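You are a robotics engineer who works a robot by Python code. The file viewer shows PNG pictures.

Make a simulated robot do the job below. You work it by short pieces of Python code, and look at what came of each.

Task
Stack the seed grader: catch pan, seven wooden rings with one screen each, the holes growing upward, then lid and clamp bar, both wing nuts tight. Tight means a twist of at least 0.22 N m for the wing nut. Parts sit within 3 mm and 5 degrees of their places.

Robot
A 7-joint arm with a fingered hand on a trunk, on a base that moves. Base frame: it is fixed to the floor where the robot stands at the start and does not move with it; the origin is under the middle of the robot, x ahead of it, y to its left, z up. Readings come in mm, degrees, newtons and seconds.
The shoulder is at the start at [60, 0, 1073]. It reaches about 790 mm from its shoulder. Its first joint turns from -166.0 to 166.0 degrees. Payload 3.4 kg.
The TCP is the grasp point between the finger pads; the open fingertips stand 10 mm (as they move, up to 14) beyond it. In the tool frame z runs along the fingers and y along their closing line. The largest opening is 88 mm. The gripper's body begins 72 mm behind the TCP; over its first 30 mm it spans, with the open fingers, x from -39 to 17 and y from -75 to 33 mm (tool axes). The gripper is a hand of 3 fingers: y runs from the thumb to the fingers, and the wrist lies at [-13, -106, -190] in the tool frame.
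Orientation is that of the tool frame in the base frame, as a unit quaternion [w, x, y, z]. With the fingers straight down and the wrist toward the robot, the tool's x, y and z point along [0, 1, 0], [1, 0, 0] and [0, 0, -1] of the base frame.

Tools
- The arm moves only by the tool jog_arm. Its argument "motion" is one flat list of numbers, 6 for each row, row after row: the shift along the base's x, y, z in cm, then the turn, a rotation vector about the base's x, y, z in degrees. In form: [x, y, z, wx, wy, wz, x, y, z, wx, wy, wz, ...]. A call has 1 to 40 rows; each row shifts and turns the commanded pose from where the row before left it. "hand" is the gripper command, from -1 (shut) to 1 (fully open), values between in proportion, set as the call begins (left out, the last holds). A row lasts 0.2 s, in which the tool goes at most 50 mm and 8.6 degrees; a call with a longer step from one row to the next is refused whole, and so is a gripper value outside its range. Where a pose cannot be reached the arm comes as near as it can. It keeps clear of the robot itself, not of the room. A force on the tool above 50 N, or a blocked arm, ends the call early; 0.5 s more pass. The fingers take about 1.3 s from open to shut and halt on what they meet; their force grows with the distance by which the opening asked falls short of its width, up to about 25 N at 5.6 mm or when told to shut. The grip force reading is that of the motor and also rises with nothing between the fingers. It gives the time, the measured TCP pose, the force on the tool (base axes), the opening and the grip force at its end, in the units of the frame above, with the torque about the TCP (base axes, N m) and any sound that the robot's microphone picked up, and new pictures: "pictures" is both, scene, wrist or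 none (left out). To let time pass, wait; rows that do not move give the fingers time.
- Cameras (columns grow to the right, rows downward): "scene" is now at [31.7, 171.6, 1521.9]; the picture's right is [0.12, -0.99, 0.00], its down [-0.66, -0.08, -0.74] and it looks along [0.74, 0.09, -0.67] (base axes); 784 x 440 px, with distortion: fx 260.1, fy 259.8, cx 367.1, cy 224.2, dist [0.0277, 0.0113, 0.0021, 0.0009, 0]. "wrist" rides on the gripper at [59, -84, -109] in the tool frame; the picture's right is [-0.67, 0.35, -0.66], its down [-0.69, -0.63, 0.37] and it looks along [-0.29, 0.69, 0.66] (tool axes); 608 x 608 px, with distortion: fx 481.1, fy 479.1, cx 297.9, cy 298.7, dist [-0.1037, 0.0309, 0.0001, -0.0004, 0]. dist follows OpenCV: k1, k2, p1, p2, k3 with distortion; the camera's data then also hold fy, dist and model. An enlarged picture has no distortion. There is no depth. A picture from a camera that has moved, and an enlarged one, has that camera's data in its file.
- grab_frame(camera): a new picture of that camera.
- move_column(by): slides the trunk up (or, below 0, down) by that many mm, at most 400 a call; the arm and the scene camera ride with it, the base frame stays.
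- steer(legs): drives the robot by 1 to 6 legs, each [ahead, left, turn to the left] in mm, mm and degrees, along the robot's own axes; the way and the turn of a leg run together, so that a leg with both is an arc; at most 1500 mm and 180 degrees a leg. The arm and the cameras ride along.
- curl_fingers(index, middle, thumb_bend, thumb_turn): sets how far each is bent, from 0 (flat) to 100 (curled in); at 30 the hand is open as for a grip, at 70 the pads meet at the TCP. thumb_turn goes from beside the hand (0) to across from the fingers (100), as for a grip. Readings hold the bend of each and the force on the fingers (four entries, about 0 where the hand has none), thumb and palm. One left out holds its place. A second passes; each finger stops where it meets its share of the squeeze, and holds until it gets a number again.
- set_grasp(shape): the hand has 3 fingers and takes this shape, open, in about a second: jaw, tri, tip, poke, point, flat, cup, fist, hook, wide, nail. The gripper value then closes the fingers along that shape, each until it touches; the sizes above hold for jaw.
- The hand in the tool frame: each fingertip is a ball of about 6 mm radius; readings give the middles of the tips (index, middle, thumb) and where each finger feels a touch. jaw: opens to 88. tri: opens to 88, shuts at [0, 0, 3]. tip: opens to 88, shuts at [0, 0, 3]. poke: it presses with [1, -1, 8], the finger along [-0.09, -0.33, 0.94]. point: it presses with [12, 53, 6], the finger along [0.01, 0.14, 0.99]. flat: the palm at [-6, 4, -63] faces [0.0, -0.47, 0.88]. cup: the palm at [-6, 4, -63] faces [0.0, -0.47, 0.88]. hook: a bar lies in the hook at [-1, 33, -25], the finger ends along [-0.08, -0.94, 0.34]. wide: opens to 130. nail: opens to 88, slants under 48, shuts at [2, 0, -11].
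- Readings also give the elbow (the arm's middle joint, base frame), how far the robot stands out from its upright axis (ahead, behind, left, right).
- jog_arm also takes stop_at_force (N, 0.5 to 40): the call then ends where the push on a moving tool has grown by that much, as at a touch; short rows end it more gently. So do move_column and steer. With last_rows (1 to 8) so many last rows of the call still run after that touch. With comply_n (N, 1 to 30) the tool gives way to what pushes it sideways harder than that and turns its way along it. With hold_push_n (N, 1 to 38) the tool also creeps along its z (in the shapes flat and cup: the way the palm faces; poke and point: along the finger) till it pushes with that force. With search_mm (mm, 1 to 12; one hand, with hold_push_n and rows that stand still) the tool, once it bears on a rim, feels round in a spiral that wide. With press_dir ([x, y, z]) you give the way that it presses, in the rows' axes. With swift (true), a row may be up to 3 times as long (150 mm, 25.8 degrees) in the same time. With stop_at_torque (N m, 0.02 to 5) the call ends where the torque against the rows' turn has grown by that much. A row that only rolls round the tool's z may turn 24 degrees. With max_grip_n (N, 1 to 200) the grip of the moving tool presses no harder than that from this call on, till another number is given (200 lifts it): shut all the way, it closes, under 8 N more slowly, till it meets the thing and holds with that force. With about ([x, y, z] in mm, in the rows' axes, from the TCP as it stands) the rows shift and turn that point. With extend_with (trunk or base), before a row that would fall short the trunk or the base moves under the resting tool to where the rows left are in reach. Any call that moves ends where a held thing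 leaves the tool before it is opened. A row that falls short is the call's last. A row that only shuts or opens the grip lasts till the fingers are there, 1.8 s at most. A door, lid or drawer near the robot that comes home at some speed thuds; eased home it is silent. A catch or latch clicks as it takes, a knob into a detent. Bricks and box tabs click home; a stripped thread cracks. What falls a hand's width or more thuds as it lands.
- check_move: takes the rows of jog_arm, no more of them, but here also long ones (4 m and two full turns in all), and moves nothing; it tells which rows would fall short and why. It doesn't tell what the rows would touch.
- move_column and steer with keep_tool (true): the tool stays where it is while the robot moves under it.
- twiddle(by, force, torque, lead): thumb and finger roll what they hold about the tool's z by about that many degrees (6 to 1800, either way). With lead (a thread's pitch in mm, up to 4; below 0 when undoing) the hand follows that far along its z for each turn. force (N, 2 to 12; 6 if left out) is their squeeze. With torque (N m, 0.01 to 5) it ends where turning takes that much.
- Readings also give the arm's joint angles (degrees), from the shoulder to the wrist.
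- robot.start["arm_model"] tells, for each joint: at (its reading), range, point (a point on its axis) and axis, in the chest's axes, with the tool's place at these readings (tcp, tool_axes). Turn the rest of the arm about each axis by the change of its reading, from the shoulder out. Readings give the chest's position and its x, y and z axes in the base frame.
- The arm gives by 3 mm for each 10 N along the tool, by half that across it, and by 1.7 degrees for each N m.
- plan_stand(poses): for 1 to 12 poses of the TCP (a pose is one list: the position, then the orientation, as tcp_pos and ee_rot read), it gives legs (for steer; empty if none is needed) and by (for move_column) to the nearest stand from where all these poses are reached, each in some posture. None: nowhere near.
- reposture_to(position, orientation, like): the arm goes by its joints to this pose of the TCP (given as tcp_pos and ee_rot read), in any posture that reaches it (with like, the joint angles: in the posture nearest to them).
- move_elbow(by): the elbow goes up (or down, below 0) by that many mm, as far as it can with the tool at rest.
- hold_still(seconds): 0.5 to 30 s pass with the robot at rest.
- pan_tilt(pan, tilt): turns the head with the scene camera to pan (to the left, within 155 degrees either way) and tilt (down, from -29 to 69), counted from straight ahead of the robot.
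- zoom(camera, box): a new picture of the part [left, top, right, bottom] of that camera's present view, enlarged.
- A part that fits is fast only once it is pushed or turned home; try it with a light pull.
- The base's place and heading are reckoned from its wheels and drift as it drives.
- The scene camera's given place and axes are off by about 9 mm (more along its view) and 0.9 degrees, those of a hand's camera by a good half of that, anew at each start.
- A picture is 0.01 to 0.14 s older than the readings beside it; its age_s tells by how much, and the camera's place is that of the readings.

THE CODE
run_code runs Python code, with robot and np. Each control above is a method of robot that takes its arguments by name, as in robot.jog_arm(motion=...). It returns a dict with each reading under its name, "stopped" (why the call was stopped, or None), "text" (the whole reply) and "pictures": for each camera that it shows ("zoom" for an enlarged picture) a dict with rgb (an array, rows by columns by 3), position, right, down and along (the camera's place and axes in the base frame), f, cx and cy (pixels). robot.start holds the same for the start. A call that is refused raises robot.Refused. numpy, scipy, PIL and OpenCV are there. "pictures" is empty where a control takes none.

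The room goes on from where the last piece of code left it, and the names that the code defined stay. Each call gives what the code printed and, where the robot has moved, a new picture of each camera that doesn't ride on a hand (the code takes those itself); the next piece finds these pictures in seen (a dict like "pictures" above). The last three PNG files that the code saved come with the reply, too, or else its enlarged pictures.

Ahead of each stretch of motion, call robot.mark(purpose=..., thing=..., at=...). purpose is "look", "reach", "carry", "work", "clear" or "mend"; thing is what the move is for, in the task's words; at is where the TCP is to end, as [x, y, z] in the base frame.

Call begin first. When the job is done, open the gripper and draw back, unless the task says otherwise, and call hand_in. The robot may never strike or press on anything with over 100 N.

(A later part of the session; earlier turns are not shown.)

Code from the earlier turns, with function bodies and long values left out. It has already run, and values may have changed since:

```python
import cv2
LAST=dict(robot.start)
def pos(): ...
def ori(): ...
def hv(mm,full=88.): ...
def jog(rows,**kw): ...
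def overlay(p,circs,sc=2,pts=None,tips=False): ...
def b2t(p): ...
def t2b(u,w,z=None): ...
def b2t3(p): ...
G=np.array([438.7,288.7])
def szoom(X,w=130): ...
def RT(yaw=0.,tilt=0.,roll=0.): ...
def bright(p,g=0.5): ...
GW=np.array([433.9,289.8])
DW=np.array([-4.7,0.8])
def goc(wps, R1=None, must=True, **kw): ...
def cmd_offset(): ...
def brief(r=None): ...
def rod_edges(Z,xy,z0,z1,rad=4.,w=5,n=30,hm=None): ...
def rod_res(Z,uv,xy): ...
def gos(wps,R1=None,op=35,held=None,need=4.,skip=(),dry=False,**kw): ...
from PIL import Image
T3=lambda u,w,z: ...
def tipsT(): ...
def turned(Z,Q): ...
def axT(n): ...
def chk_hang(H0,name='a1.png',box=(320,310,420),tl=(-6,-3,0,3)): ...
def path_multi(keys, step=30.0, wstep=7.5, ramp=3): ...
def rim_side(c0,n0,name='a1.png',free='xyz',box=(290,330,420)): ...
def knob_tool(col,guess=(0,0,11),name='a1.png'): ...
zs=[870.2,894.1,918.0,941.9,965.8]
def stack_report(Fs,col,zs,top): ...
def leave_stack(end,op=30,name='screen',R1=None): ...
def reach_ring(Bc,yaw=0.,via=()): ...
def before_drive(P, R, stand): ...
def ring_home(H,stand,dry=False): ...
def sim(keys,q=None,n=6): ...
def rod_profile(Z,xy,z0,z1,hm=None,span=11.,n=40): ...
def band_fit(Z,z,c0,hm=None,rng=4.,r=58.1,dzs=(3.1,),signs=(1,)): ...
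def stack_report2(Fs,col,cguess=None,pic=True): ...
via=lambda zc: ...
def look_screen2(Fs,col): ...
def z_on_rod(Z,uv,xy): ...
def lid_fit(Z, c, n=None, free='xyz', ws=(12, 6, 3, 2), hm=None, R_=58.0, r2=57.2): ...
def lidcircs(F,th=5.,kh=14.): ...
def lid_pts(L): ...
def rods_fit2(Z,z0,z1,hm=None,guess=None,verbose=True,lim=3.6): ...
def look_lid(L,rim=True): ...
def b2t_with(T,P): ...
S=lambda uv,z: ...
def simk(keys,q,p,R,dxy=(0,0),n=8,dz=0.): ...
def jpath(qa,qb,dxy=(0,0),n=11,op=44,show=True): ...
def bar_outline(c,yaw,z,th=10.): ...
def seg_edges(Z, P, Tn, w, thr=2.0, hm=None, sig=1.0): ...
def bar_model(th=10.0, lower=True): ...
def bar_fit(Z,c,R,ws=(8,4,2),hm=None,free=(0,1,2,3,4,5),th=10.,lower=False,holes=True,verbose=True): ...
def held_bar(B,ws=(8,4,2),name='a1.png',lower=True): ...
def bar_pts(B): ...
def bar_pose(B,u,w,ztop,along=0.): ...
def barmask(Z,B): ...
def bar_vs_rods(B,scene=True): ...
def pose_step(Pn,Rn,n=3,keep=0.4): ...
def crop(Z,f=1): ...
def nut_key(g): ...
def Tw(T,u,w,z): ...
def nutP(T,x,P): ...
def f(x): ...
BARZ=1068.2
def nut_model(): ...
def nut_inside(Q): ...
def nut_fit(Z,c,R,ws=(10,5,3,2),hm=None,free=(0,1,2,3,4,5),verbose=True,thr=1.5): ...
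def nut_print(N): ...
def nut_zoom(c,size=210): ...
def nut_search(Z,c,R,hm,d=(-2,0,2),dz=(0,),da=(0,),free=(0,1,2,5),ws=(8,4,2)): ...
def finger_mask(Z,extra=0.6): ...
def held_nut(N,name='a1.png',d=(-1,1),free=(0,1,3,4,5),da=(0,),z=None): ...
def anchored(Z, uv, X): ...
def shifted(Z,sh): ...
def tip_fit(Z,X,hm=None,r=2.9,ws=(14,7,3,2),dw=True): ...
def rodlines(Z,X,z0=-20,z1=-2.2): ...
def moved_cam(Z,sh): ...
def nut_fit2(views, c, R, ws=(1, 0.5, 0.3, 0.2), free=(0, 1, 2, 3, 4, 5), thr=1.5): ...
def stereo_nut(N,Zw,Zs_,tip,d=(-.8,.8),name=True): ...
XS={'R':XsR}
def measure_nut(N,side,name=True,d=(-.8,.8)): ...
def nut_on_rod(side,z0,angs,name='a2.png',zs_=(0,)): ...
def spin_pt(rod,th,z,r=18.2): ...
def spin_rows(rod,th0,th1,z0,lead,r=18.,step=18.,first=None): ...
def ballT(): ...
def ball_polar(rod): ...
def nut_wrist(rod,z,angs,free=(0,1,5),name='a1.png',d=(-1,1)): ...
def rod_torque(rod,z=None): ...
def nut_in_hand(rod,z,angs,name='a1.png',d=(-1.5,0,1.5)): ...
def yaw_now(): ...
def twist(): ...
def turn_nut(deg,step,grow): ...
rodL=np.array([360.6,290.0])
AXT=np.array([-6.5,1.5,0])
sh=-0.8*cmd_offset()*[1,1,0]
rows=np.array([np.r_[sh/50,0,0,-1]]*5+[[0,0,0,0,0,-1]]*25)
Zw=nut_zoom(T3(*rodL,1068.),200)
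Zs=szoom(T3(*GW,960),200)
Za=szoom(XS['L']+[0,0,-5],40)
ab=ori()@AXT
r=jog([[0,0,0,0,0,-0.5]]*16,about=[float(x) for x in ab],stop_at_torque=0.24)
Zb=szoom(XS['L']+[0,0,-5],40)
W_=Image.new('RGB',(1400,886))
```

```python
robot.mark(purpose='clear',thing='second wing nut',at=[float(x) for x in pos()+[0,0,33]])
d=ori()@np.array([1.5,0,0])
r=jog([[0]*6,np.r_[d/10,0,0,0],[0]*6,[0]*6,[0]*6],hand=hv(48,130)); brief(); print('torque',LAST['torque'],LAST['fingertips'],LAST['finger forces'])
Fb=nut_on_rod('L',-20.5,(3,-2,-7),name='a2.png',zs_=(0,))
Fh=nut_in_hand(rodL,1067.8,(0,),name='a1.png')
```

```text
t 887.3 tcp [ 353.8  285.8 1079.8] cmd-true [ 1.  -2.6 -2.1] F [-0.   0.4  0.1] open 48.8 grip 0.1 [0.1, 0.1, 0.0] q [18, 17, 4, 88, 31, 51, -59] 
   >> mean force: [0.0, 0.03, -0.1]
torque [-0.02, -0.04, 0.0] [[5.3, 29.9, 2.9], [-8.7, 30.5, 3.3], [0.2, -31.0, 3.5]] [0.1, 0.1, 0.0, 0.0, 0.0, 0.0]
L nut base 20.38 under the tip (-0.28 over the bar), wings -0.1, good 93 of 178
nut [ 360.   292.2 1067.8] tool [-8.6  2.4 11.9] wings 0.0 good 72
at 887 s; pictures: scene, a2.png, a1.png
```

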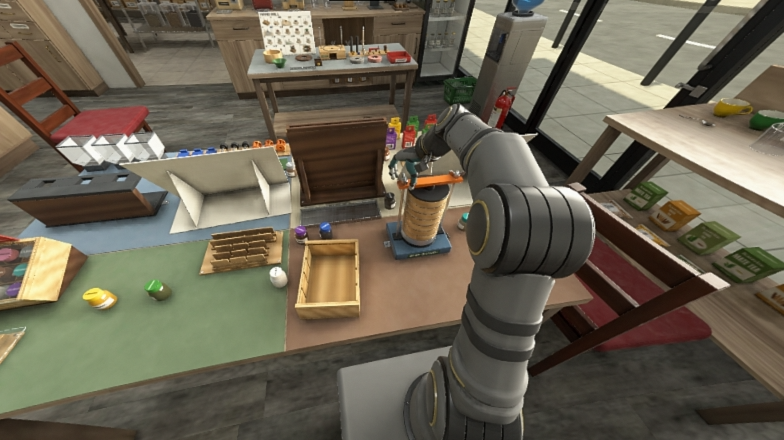

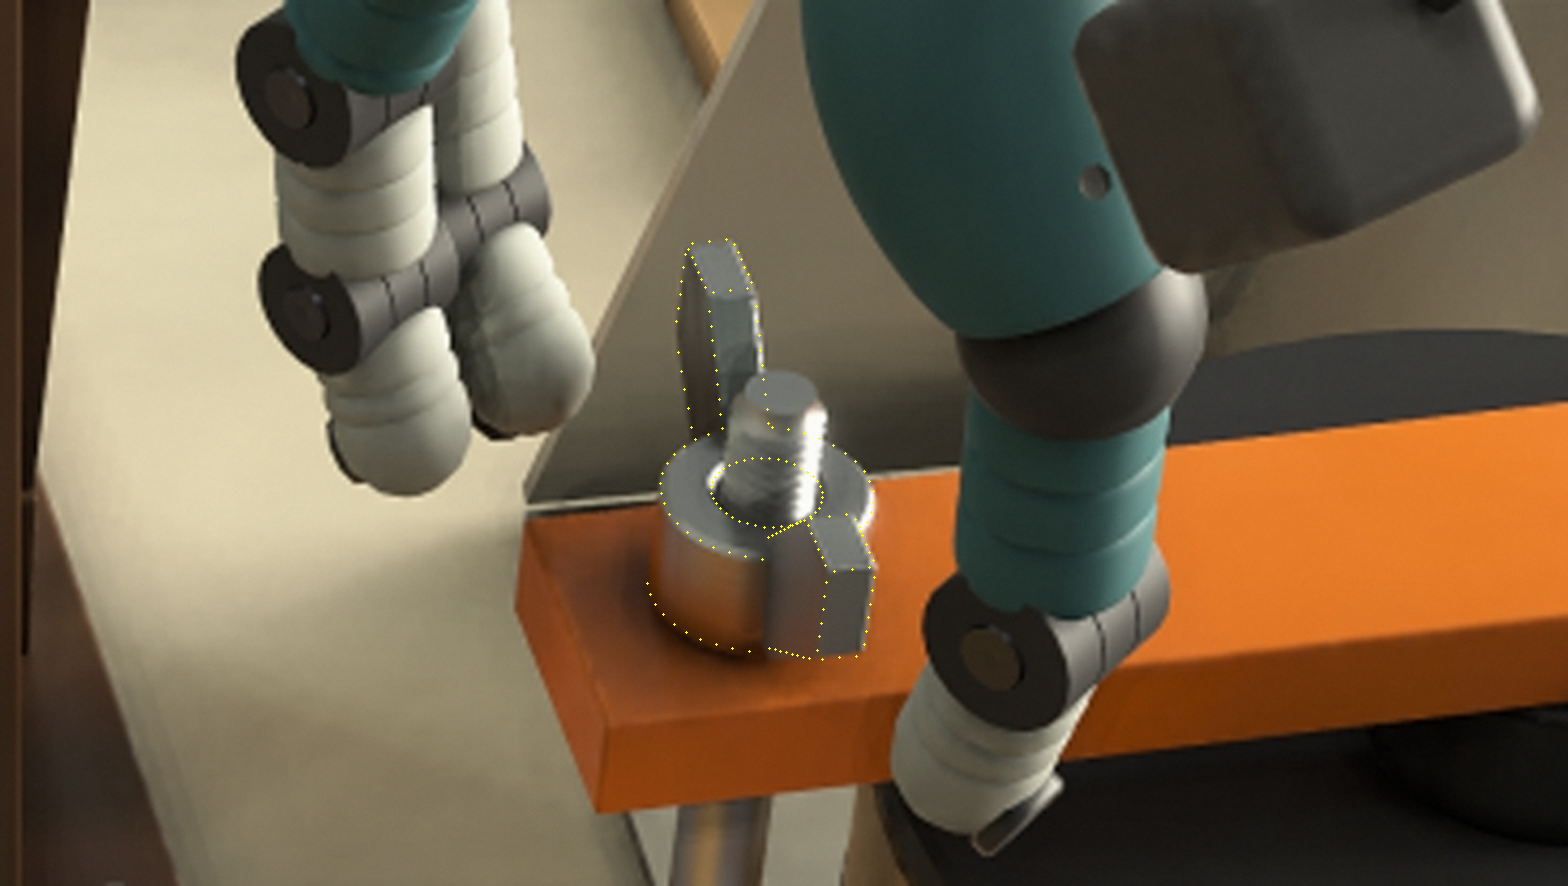

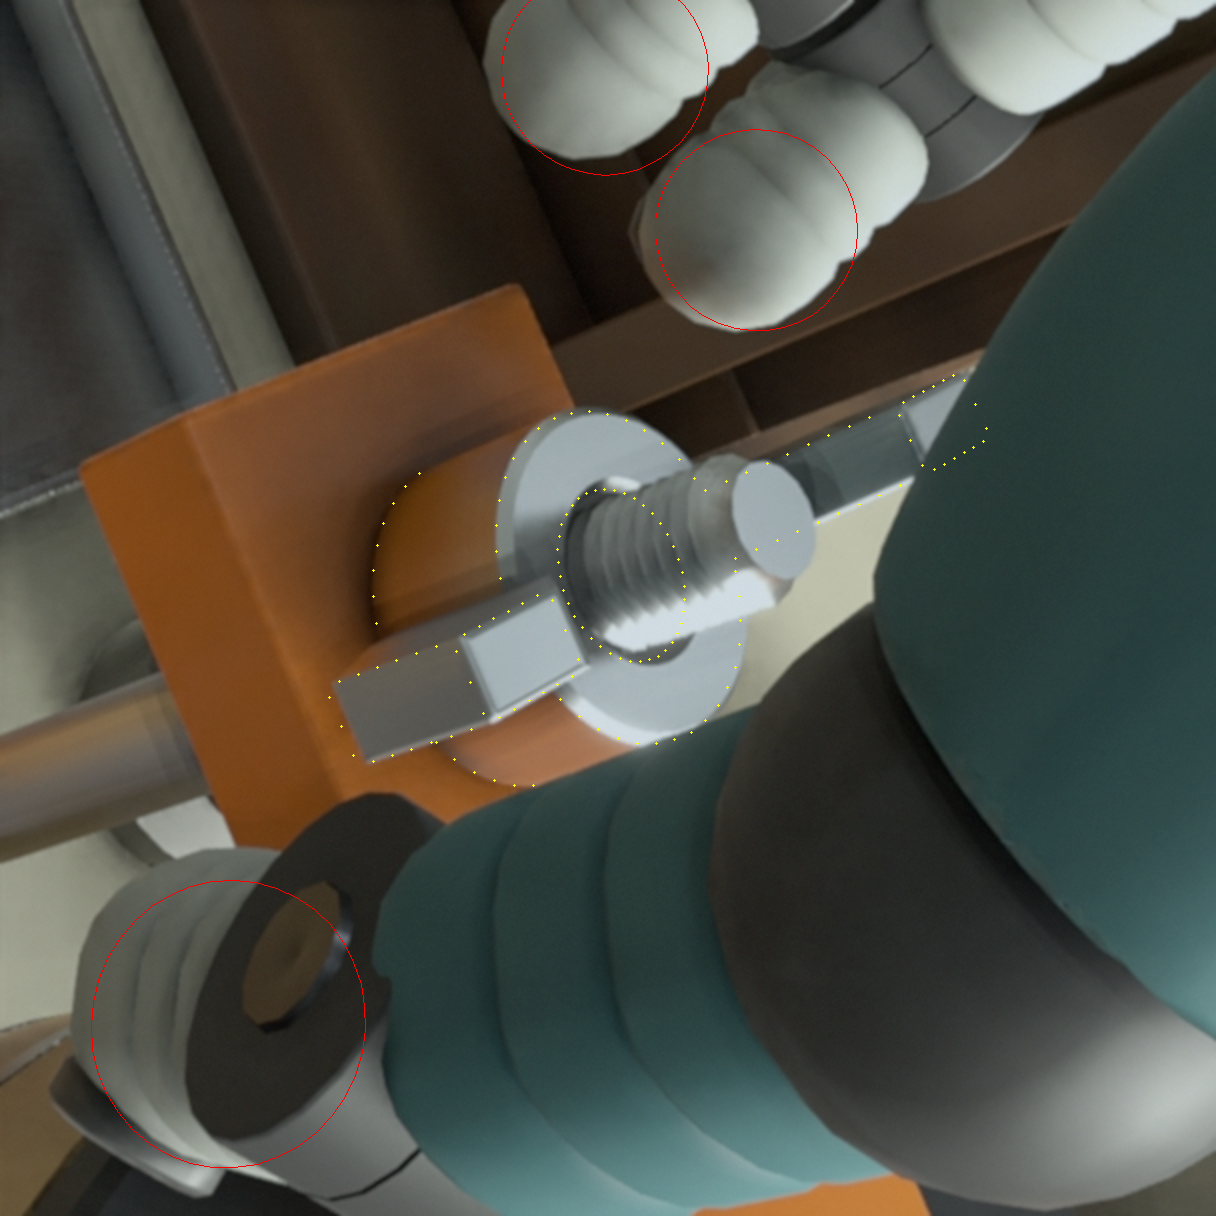

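```python
R1=RT(-50); AX=np.array([-3.5,-0.5,0]); rodR=np.array([508.8,290.4]); top=T3(*rodR,1105)-R1@AX
p=b2t3(pos()+cmd_offset())
wps=[T3(p[0],p[1],1114),top+[0,0,7],top]
rows=gos(wps,R1,op=40,dry=True,blend=[8,5],rot_span=(0.2,0.95),skip=('nutL','bar'))
robot.mark(purpose='reach',thing='first wing nut',at=[float(x) for x in top-[0,0,26]])
jog(rows[:3]); print('lifted',b2t3(pos()).round(1))
jog(np.r_[rows[3:],np.zeros((1,6))],hand=hv(35,130)); brief()
Fw=nut_wrist(rodR,1068.3,(-100,))
```

```text
clearance (17 rows): nutR 5.9 (row 16, pt 16), rodL 11.4 (row 1, pt 8), rodR 15.9 (row 16, pt 16)
every row is in reach
wrist distance 461.0 491.0
lifted [ 354.4  282.6 1100.8]
t 891.7 tcp [ 507.8  294.7 1106. ] cmd-true [-0.8 -1.2 -1.3] F [ 0.4 -0.2  0.8] open 34.4 grip 0.1 [0.1, 0.0, 0.1] q [0, 22, -22, 78, -14, 50, 38] 
nut [ 509.8   291.49 1068.3 ] wings -100.8 good 101 | base over the bar 0.15, side miss 0.01
at 892 s; pictures: scene, a1.png
```

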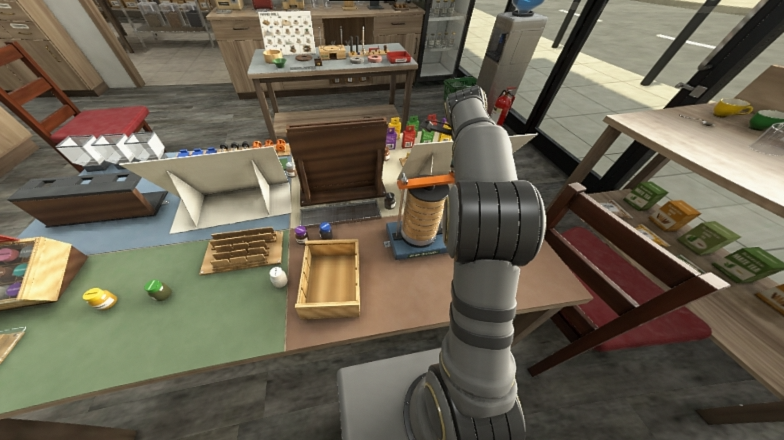

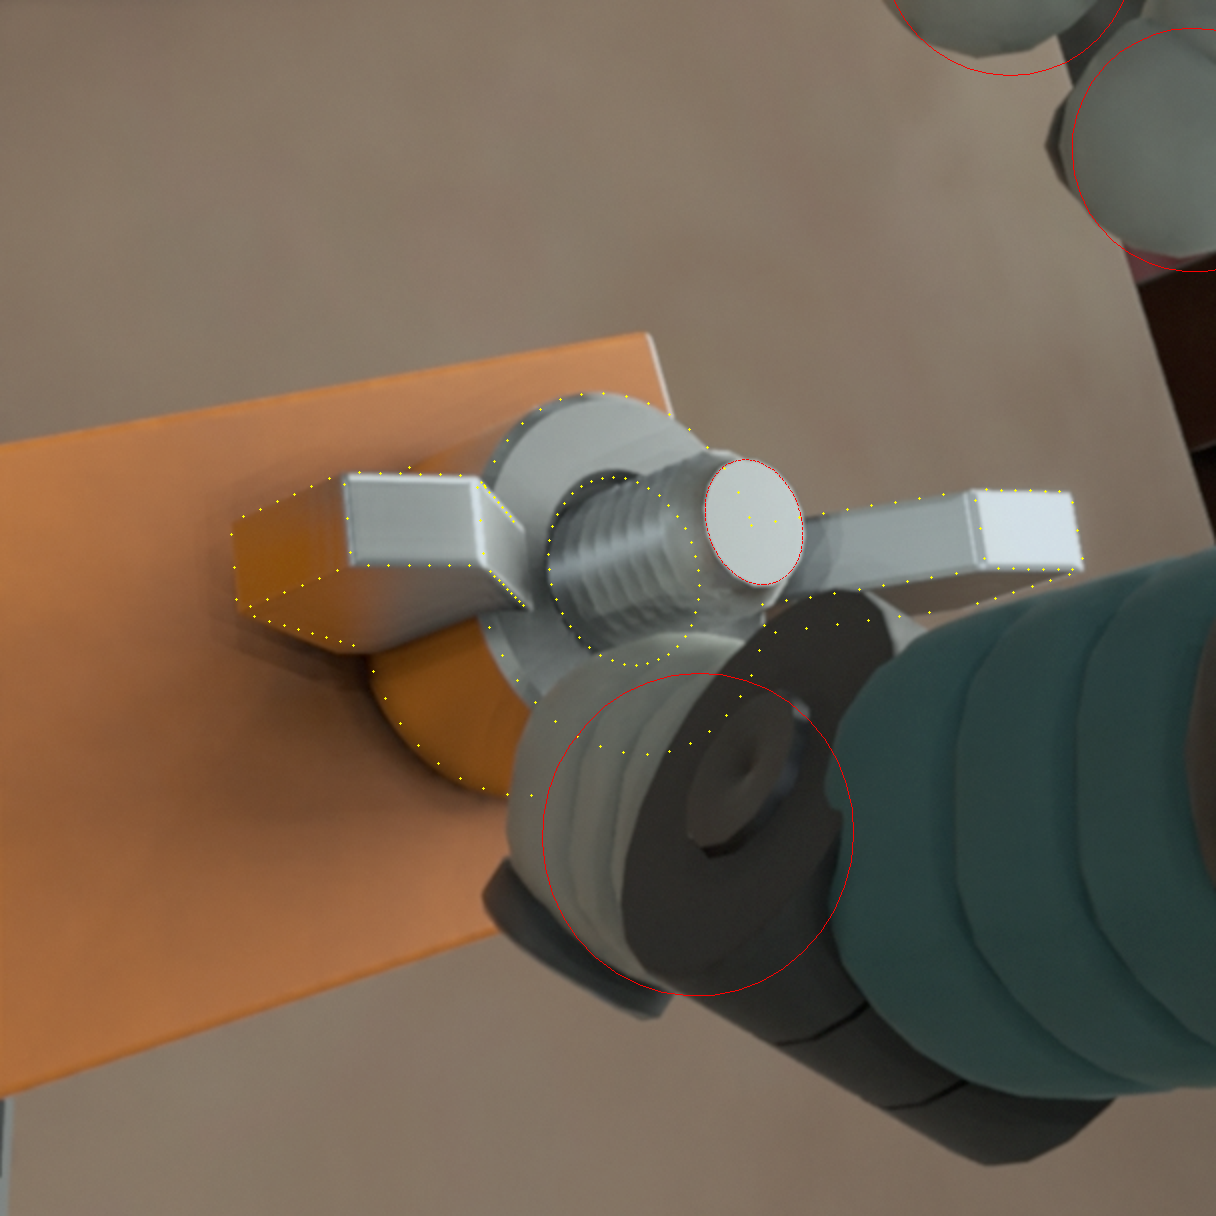

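```python
cR=0.7*Fw['c']+0.3*T3(*rodR,1068.3); tg=np.r_[(cR-R1@AX)[:2],1079.2]; d=tg-pos()-0.5*cmd_offset()
rows=[np.r_[d[0]/30,d[1]/30,-0.4,0,0,0]]*3+[[0,0,-0.4,0,0,0]]*2+[[0,0,(d[2]+20)/40,0,0,0]]*4
r=jog(rows,stop_at_force=2.5); brief()
Fh=nut_in_hand(rodR,1068.3,(-100.7,),name='a2.png')
ok=abs(Fh['tool'][0]+3.3)<1.8 and abs(Fh['tool'][1])<2.5 and 9.5<Fh['tool'][2]<12.3 and Fh['score']>60
if ok:
    robot.mark(purpose='work',thing='first wing nut',at=[float(x) for x in pos()])
    AXT=np.r_[Fh['tool'][:2],0]
    r=jog([[0]*6]*4,hand=-1,max_grip_n=20); brief(); print(LAST['fingertips'],LAST['torque'])
    r=turn_nut(22,1.0,float(max(0.33-LAST['torque'][2],0.05)))
    Zw=nut_zoom(T3(*rodR,1068.3),200); Image.fromarray(bright(Zw,.8)['rgb']).resize((1216,1216)).save('a1.png')
```

```text
t 893.8 tcp [ 507.6  293.  1079.4] cmd-true [-0.4  0.8 -0.7] F [-0.2  0.2  0.2] open 34.4 grip 0.0 [0.0, 0.0, 0.0] q [-1, 23, -22, 82, -15, 46, 40] 
nut [ 509.7  289.8 1068.3] tool [-3.7 -0.4 11.1] wings -100.8 good 80
t 896.1 tcp [ 505.4  294.8 1078.6] cmd-true [ 1.9 -1.   0.2] F [-1.6  1.6 -0.3] open 12.2 grip 17.2 [6.5, 3.9, 9.7] q [-1, 23, -22, 82, -15, 46, 40] 
   >> mean force: [-0.08, 0.27, -0.11] / touch: [[2.3, 4.4, 3.4], [-8.8, 9.1, 3.1], [1.0, -8.6, 1.3]]
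[[4.6, 6.3, 2.8], [-9.5, 12.3, 2.8], [-0.7, -13.9, 2.1]] [0.0, 0.02, 0.05]
t 901.2 tcp [ 502.8  295.4 1078.2] cmd-true [ 2.9 -0.3  0.2] F [-4.4 -0.1 -0.1] open 8.5 grip 19.8 [20.4, 14.6, 21.6] q [-6, 27, -26, 78, -18, 53, 56] | stopped
   >> touch: [[2.4, 0.8, 3.1], [-6.5, 12.0, 2.8], [-0.9, -8.2, 0.5]] / stopped in row 16: the torque grew by the amount asked; the commanded pose is now the measured one
yaw -63.2 torque [0.03, 0.08, 0.21] twist 0.225 [[3.8, -2.5, -0.3], [-8.2, 14.1, 3.2], [-4.4, -9.8, 0.7]] None
at 901 s; pictures: scene, a2.png, a1.png
```

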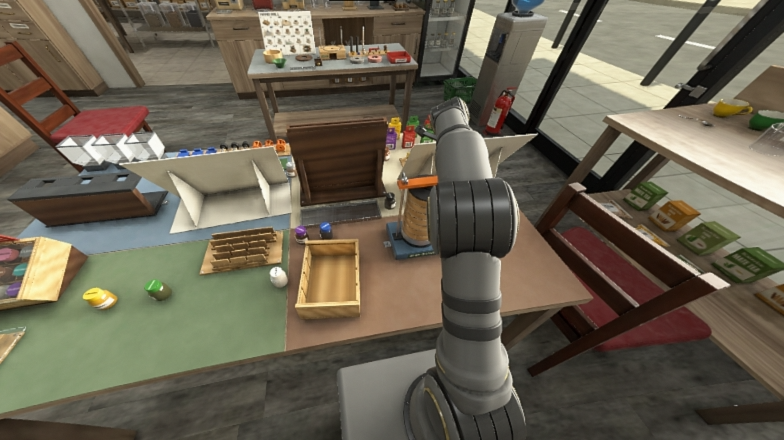

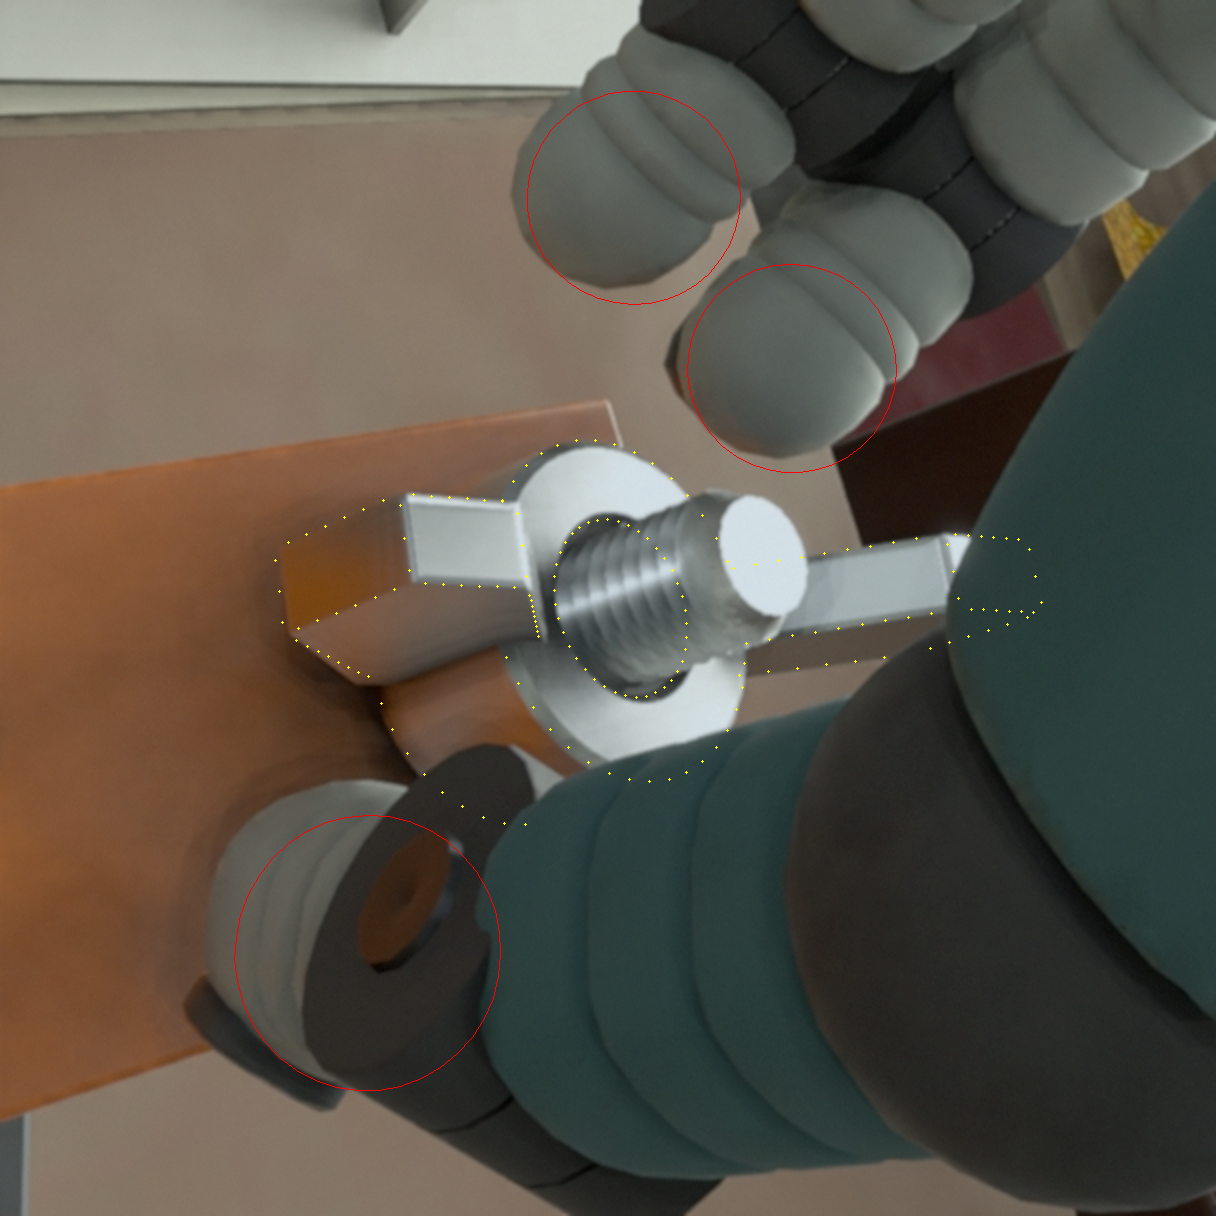

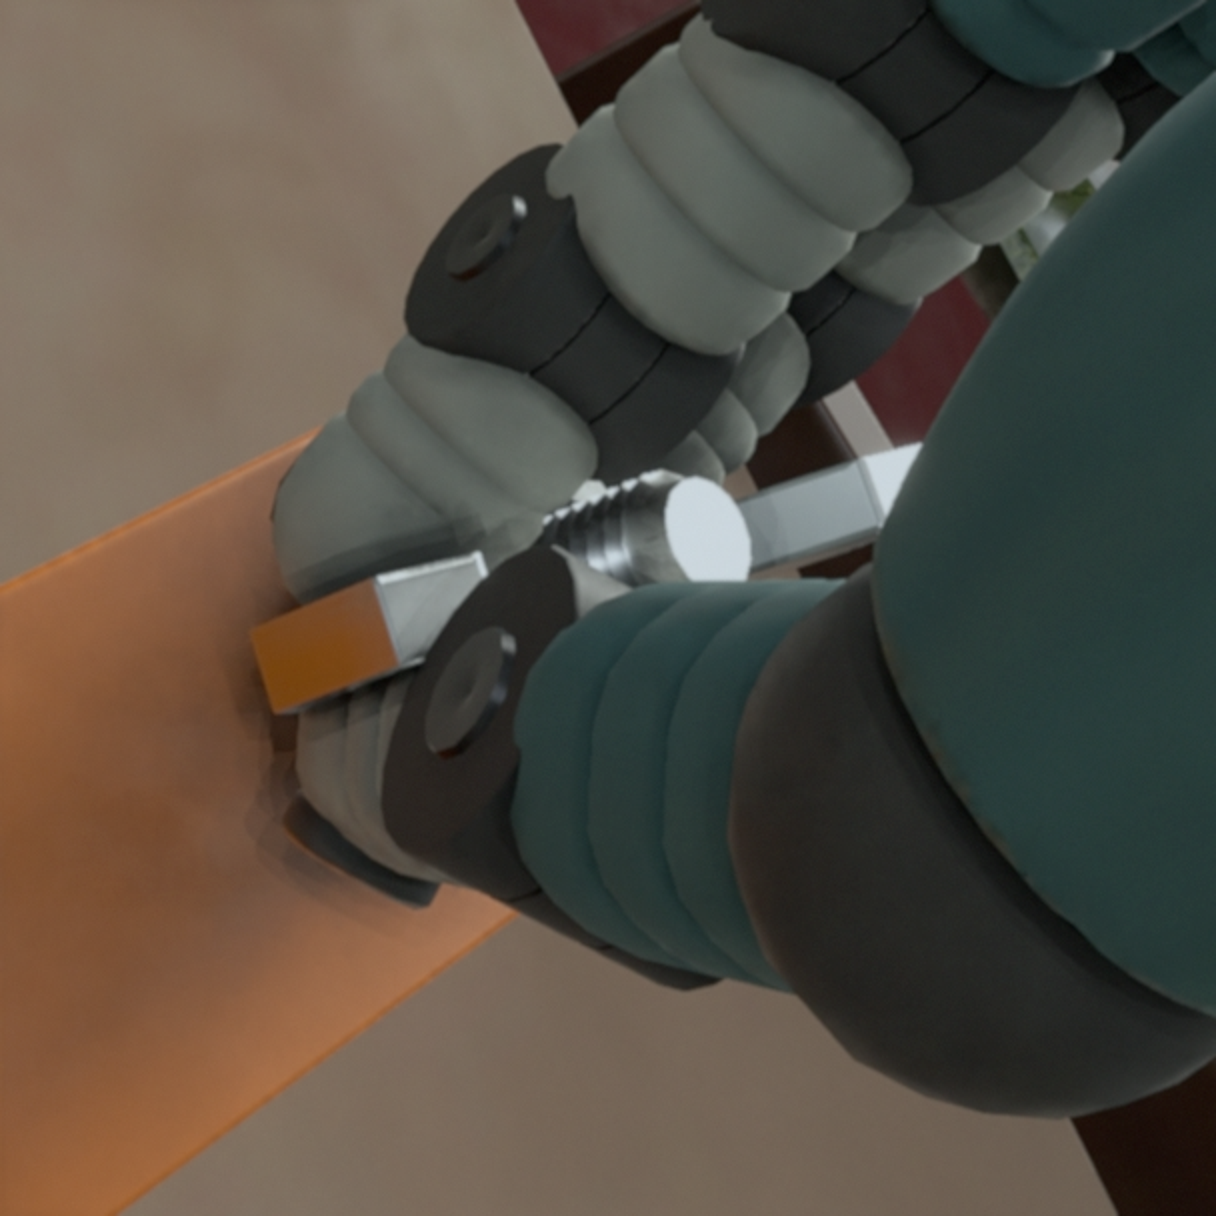

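```python
robot.mark(purpose='clear',thing='first wing nut',at=[float(x) for x in pos()+[0,0,40]])
r=jog([[0]*6]*3,hand=hv(48,130)); brief(); print('torque',LAST['torque'],LAST['fingertips'],LAST['finger forces'])
Fh=nut_in_hand(rodR,1068.3,(-100.7,-106,-95),name='a1.png')
```

```text
t 904.1 tcp [ 504.6  295.3 1076.8] cmd-true [ 1.  -0.2  1.6] F [0.1 0.6 0. ] open 48.5 grip 0.1 [0.0, 0.0, 0.0] q [-6, 26, -26, 78, -18, 52, 55] 
   >> mean force: [-0.76, -1.41, 0.37]
torque [0.01, -0.01, -0.01] [[4.1, 29.7, 4.0], [-9.3, 29.5, 4.1], [-0.2, -31.7, 1.7]] [0.0, 0.0, 0.0, 0.0, 0.0, 0.0]
nut [ 507.8  290.5 1068.3] tool [-5.9  0.5  8.4] wings -101.1 good 85
at 904 s; pictures: scene, a1.png
```

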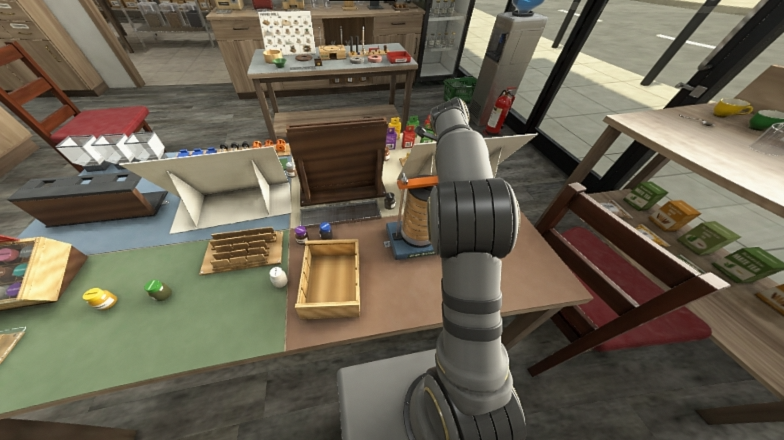

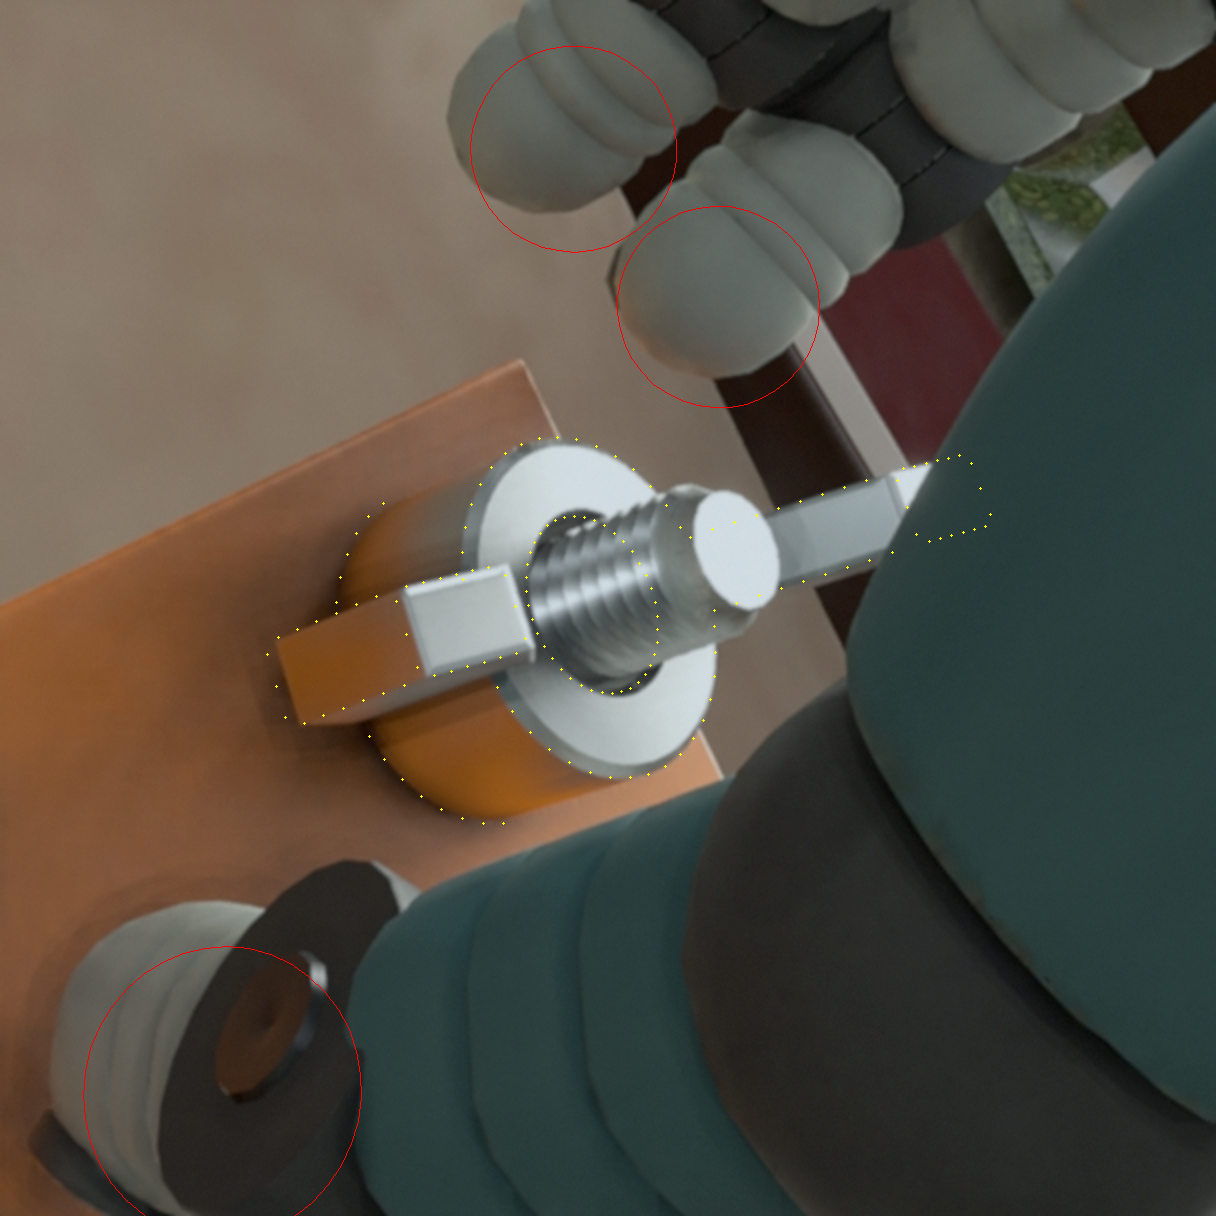

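```python
p=b2t3(pos()+cmd_offset()); end=T3(660,130,1150)
robot.mark(purpose='clear',thing='seed grader',at=[float(x) for x in end])
wps=[T3(p[0],p[1],1135),end]
rows=gos(wps,RT(-45),op=90,dry=True,blend=[15],rot_span=(0.3,1),skip=('nutR','bar'))
goc(wps,RT(-45),blend=[15],rot_span=(0.3,1),acc=10,hand=1); brief()
Zs=szoom(T3(GW[0]-DW[0],GW[1]-DW[1],960),200); Image.fromarray(Zs['rgb']).resize((1568,886)).save('a1.png')
F1=nut_on_rod('L',-20.4,(0,),name='a2.png',zs_=(0,)); F2=nut_on_rod('R',-19.9,(-100,),name='a3.png',zs_=(0,))
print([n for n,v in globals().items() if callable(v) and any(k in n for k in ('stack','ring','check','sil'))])
```

```text
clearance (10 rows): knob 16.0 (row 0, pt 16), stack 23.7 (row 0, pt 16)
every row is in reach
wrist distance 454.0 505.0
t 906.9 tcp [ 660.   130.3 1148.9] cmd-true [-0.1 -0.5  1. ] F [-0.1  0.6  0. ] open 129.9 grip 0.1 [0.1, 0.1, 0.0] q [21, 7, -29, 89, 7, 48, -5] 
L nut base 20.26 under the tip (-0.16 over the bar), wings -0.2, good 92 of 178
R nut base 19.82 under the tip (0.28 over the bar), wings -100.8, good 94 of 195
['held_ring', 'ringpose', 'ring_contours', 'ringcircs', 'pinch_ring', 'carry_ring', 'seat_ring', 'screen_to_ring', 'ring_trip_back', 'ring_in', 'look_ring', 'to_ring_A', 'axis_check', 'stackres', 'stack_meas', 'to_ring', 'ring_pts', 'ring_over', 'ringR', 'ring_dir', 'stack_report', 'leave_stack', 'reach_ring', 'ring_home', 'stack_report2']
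at 907 s; pictures: scene, a1.png, a2.png, a3.png
```

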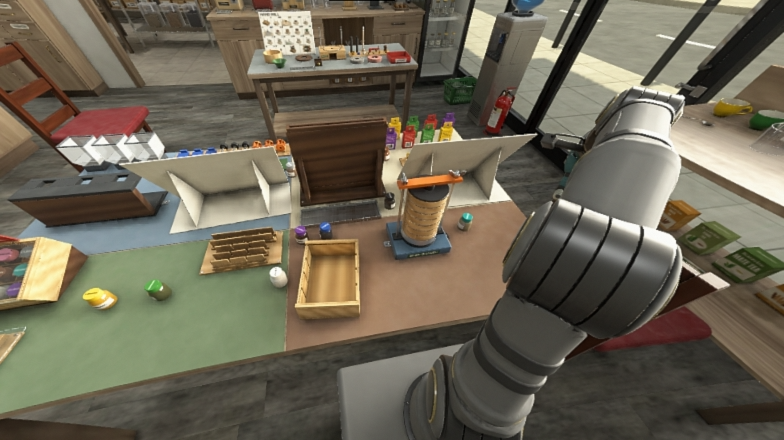

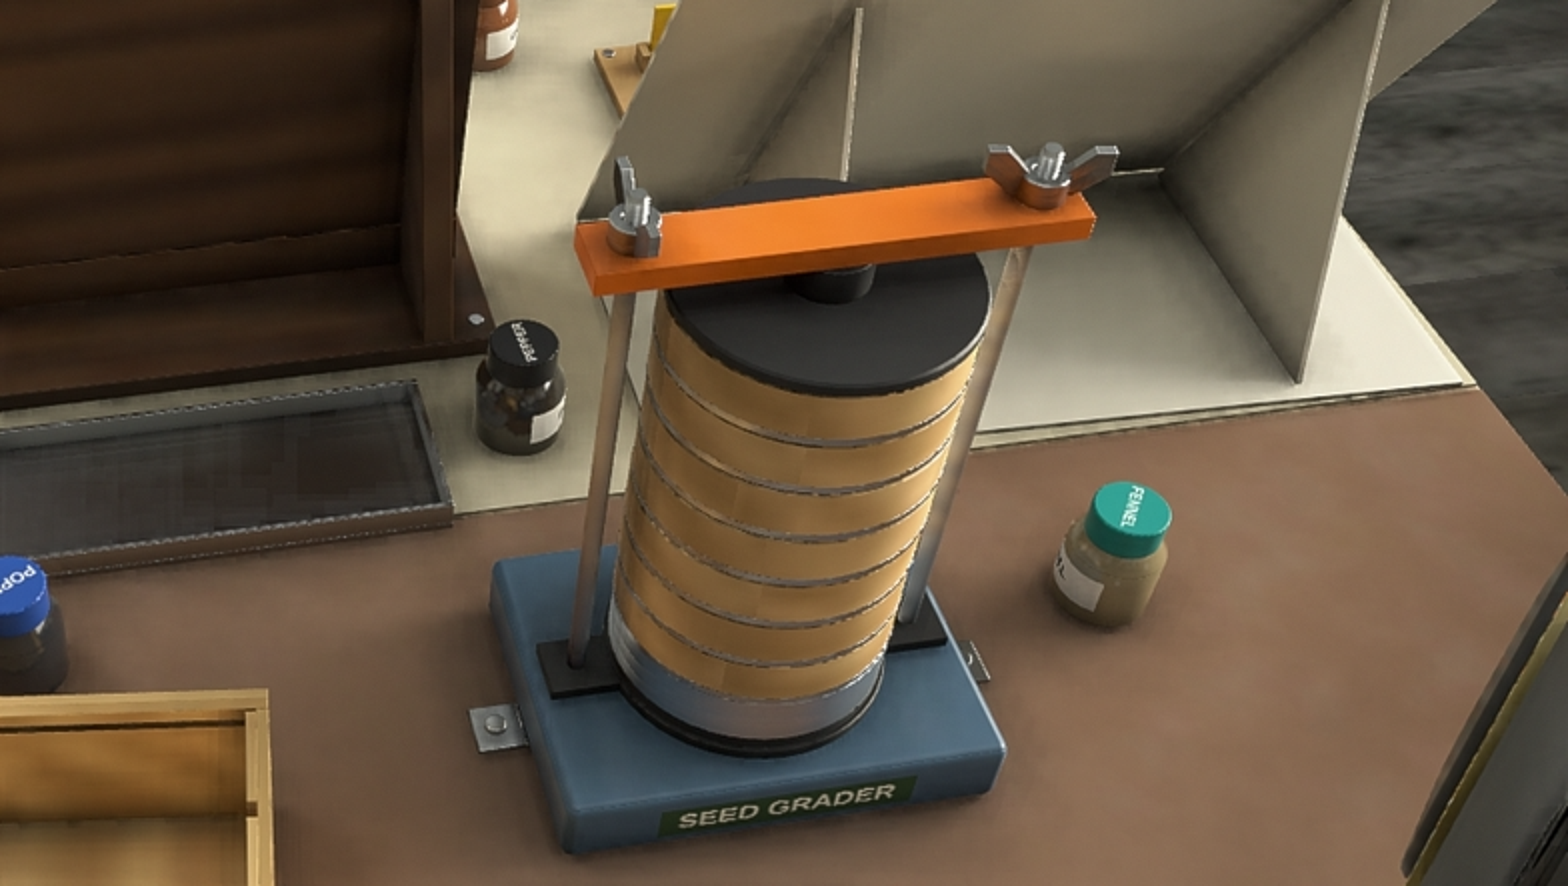

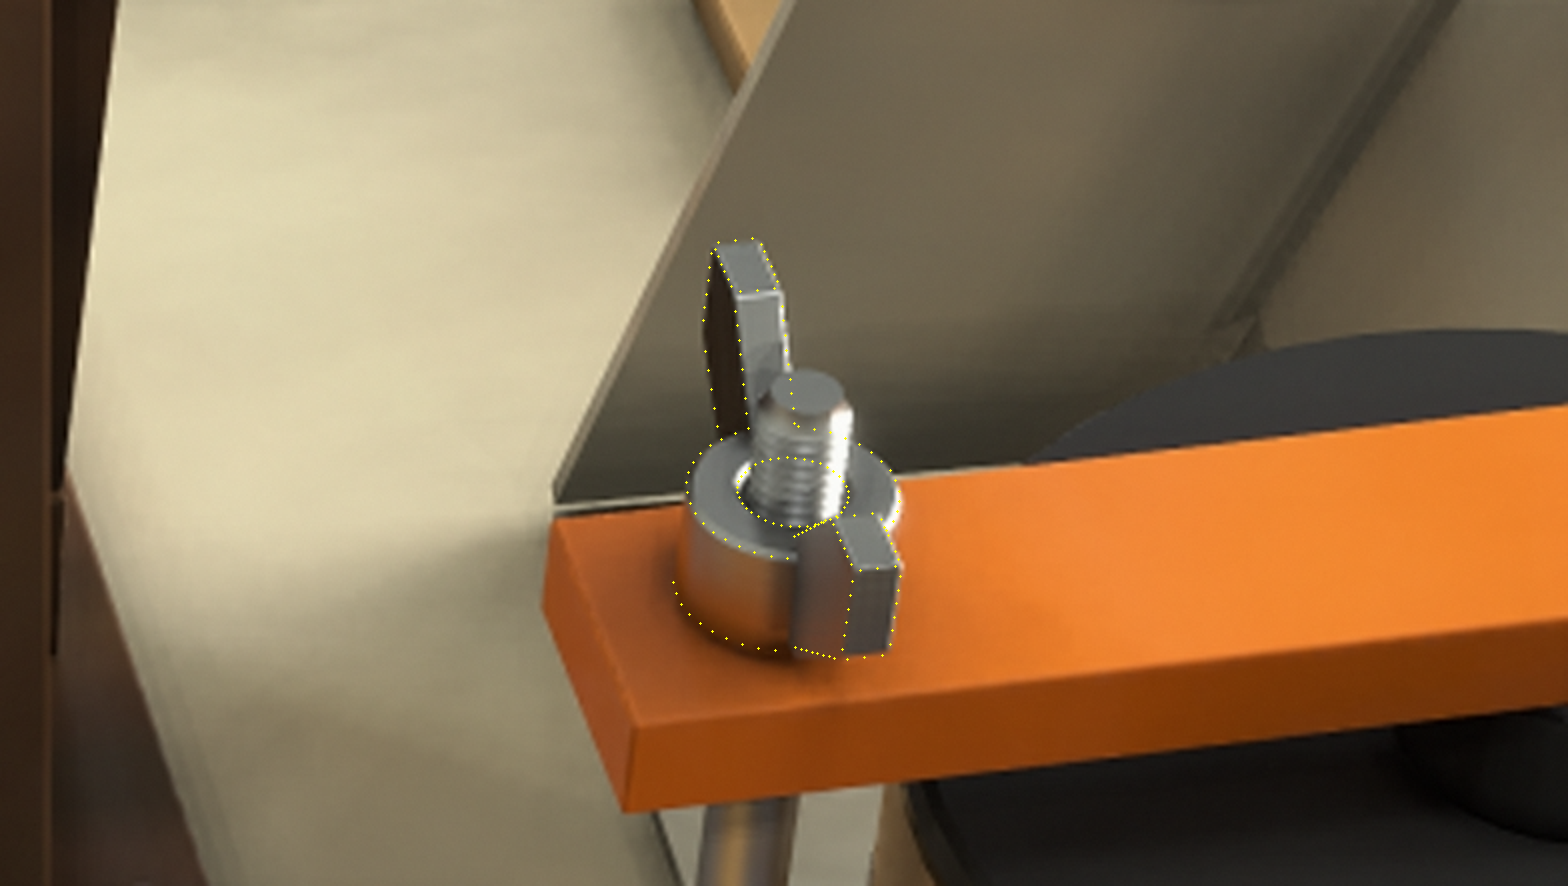

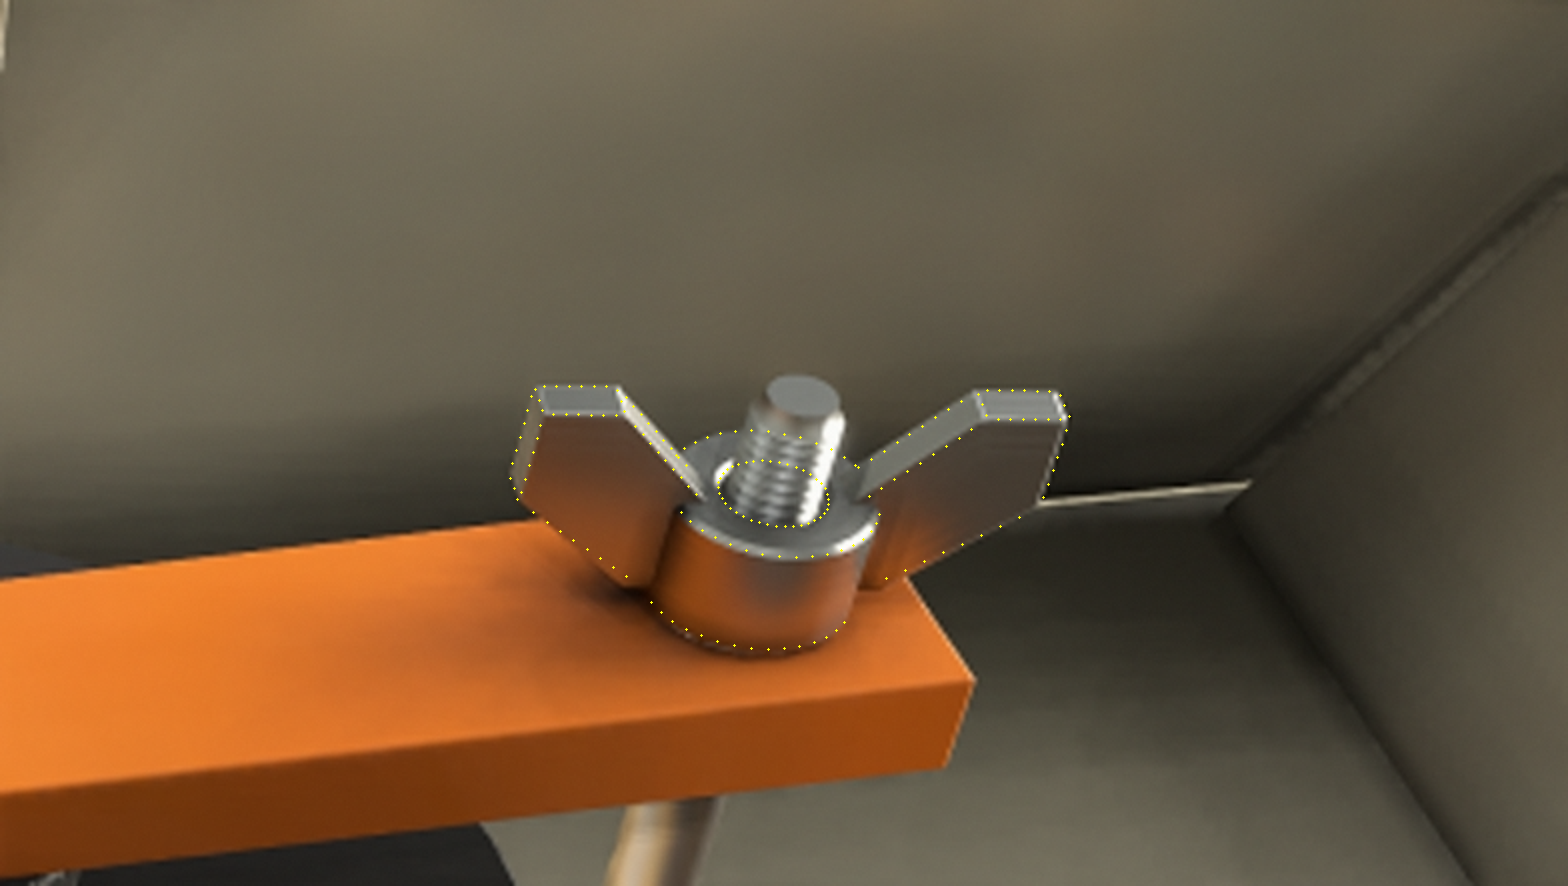

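```python
Z=szoom(T3(*G,955),135)
ZA=szoom(T3(*G,885),90); ZB=szoom(T3(*G,1000),100)
def rod_mid(Zx,z0,z1):
    out=[(t2b(G[0]+74.0*s,G[1]),) for s in (-1,1)]; res=[]
    for (xy,) in out:
        uv=rod_edges(Zx,xy,z0,z1,w=7); res.append(np.median(rod_res(Zx,uv,xy)) if len(uv) else np.nan)
    return np.round(res,2)
print('rod residuals low',rod_mid(ZA,850,900),'high',rod_mid(ZB,1000,1045))
tips=[b2t(tip_fit(szoom(XS[s]+[0,0,-5],40),XS[s],ws=(14,7,3,2),r=2.95)[0]) for s in 'LR']; axis=np.mean(tips,0); print('axis by tips',axis.round(2))
circs=[]
for k,z in enumerate(zs):
    Zx=ZA if k<3 else ZB; dz=-0.05*k
    B_=band_fit(Zx,z+dz,axis); circs.append(B_); print('layer',k+1,(b2t(B_['c'])-axis).round(1),'score %.1f'%B_['s'])
Zl=szoom(T3(*G,1043),80); hsv=cv2.cvtColor(Zl['rgb'],cv2.COLOR_RGB2HSV); org=cv2.dilate(((hsv[...,0]<16)&(hsv[...,1]>170)&(hsv[...,2]>90)).astype(np.uint8),np.ones((9,9),np.uint8))>0
L_=lid_fit(Zl,T3(*axis,1042.6),free='xy',hm=org,ws=(8,4,2)); print('lid off',(b2t(L_['c'])-axis).round(1))
Zs=szoom(T3(*G,1066),100); hsv=cv2.cvtColor(Zs['rgb'],cv2.COLOR_RGB2HSV); hm=~(cv2.dilate(((hsv[...,0]<16)&(hsv[...,1]>150)).astype(np.uint8),np.ones((15,15),np.uint8))>0)
Bs=bar_fit(Zs,T3(*axis,BARZ-0.3),RT(0),ws=(8,4,2),hm=hm,free=(0,1,5),holes=False); print('bar off',(b2t(Bs['c'])-axis).round(1))
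overlay(ZA,circs[:3]).save('a1.png'); overlay(ZB,circs[3:]+[L_]).save('a2.png')
Image.fromarray(szoom(T3(*G,870),70)['rgb']).resize((1568,886)).save('a3.png')
```

```text
rod residuals low [ 0.1  -1.01] high [-0.09 -0.49]
axis by tips [438.86 289.35]
layer 1 [-4.4  0.2] score 6.8
layer 2 [-4.4 -0. ] score 4.4
layer 3 [-4.4 -0.1] score 4.2
layer 4 [-4.4  0.2] score 5.1
layer 5 [-4.3  0.8] score 6.0
layer 6 [-4.2  1.6] score 5.9
layer 7 [-4.4  1.6] score 6.5
lid: tool [267.68 -51.68 105.94] table [ 438.49  288.94 1042.6 ] lean u,w [0. 0.] med 0.17 inl 0.96 N 49/26
lid off [-0.4 -0.4]
bar: tool [267.18 -52.43  80.64] turn in tool [ -0.07   0.07 -46.69] | table [ 438.27  288.1  1067.9 ] along -179.86 lean u,w [0. 0.] th 10.0 med 0.24 px inl 0.97 N 89
bar off [-0.6 -1.3]
at 907 s; pictures: a1.png, a2.png, a3.png
```

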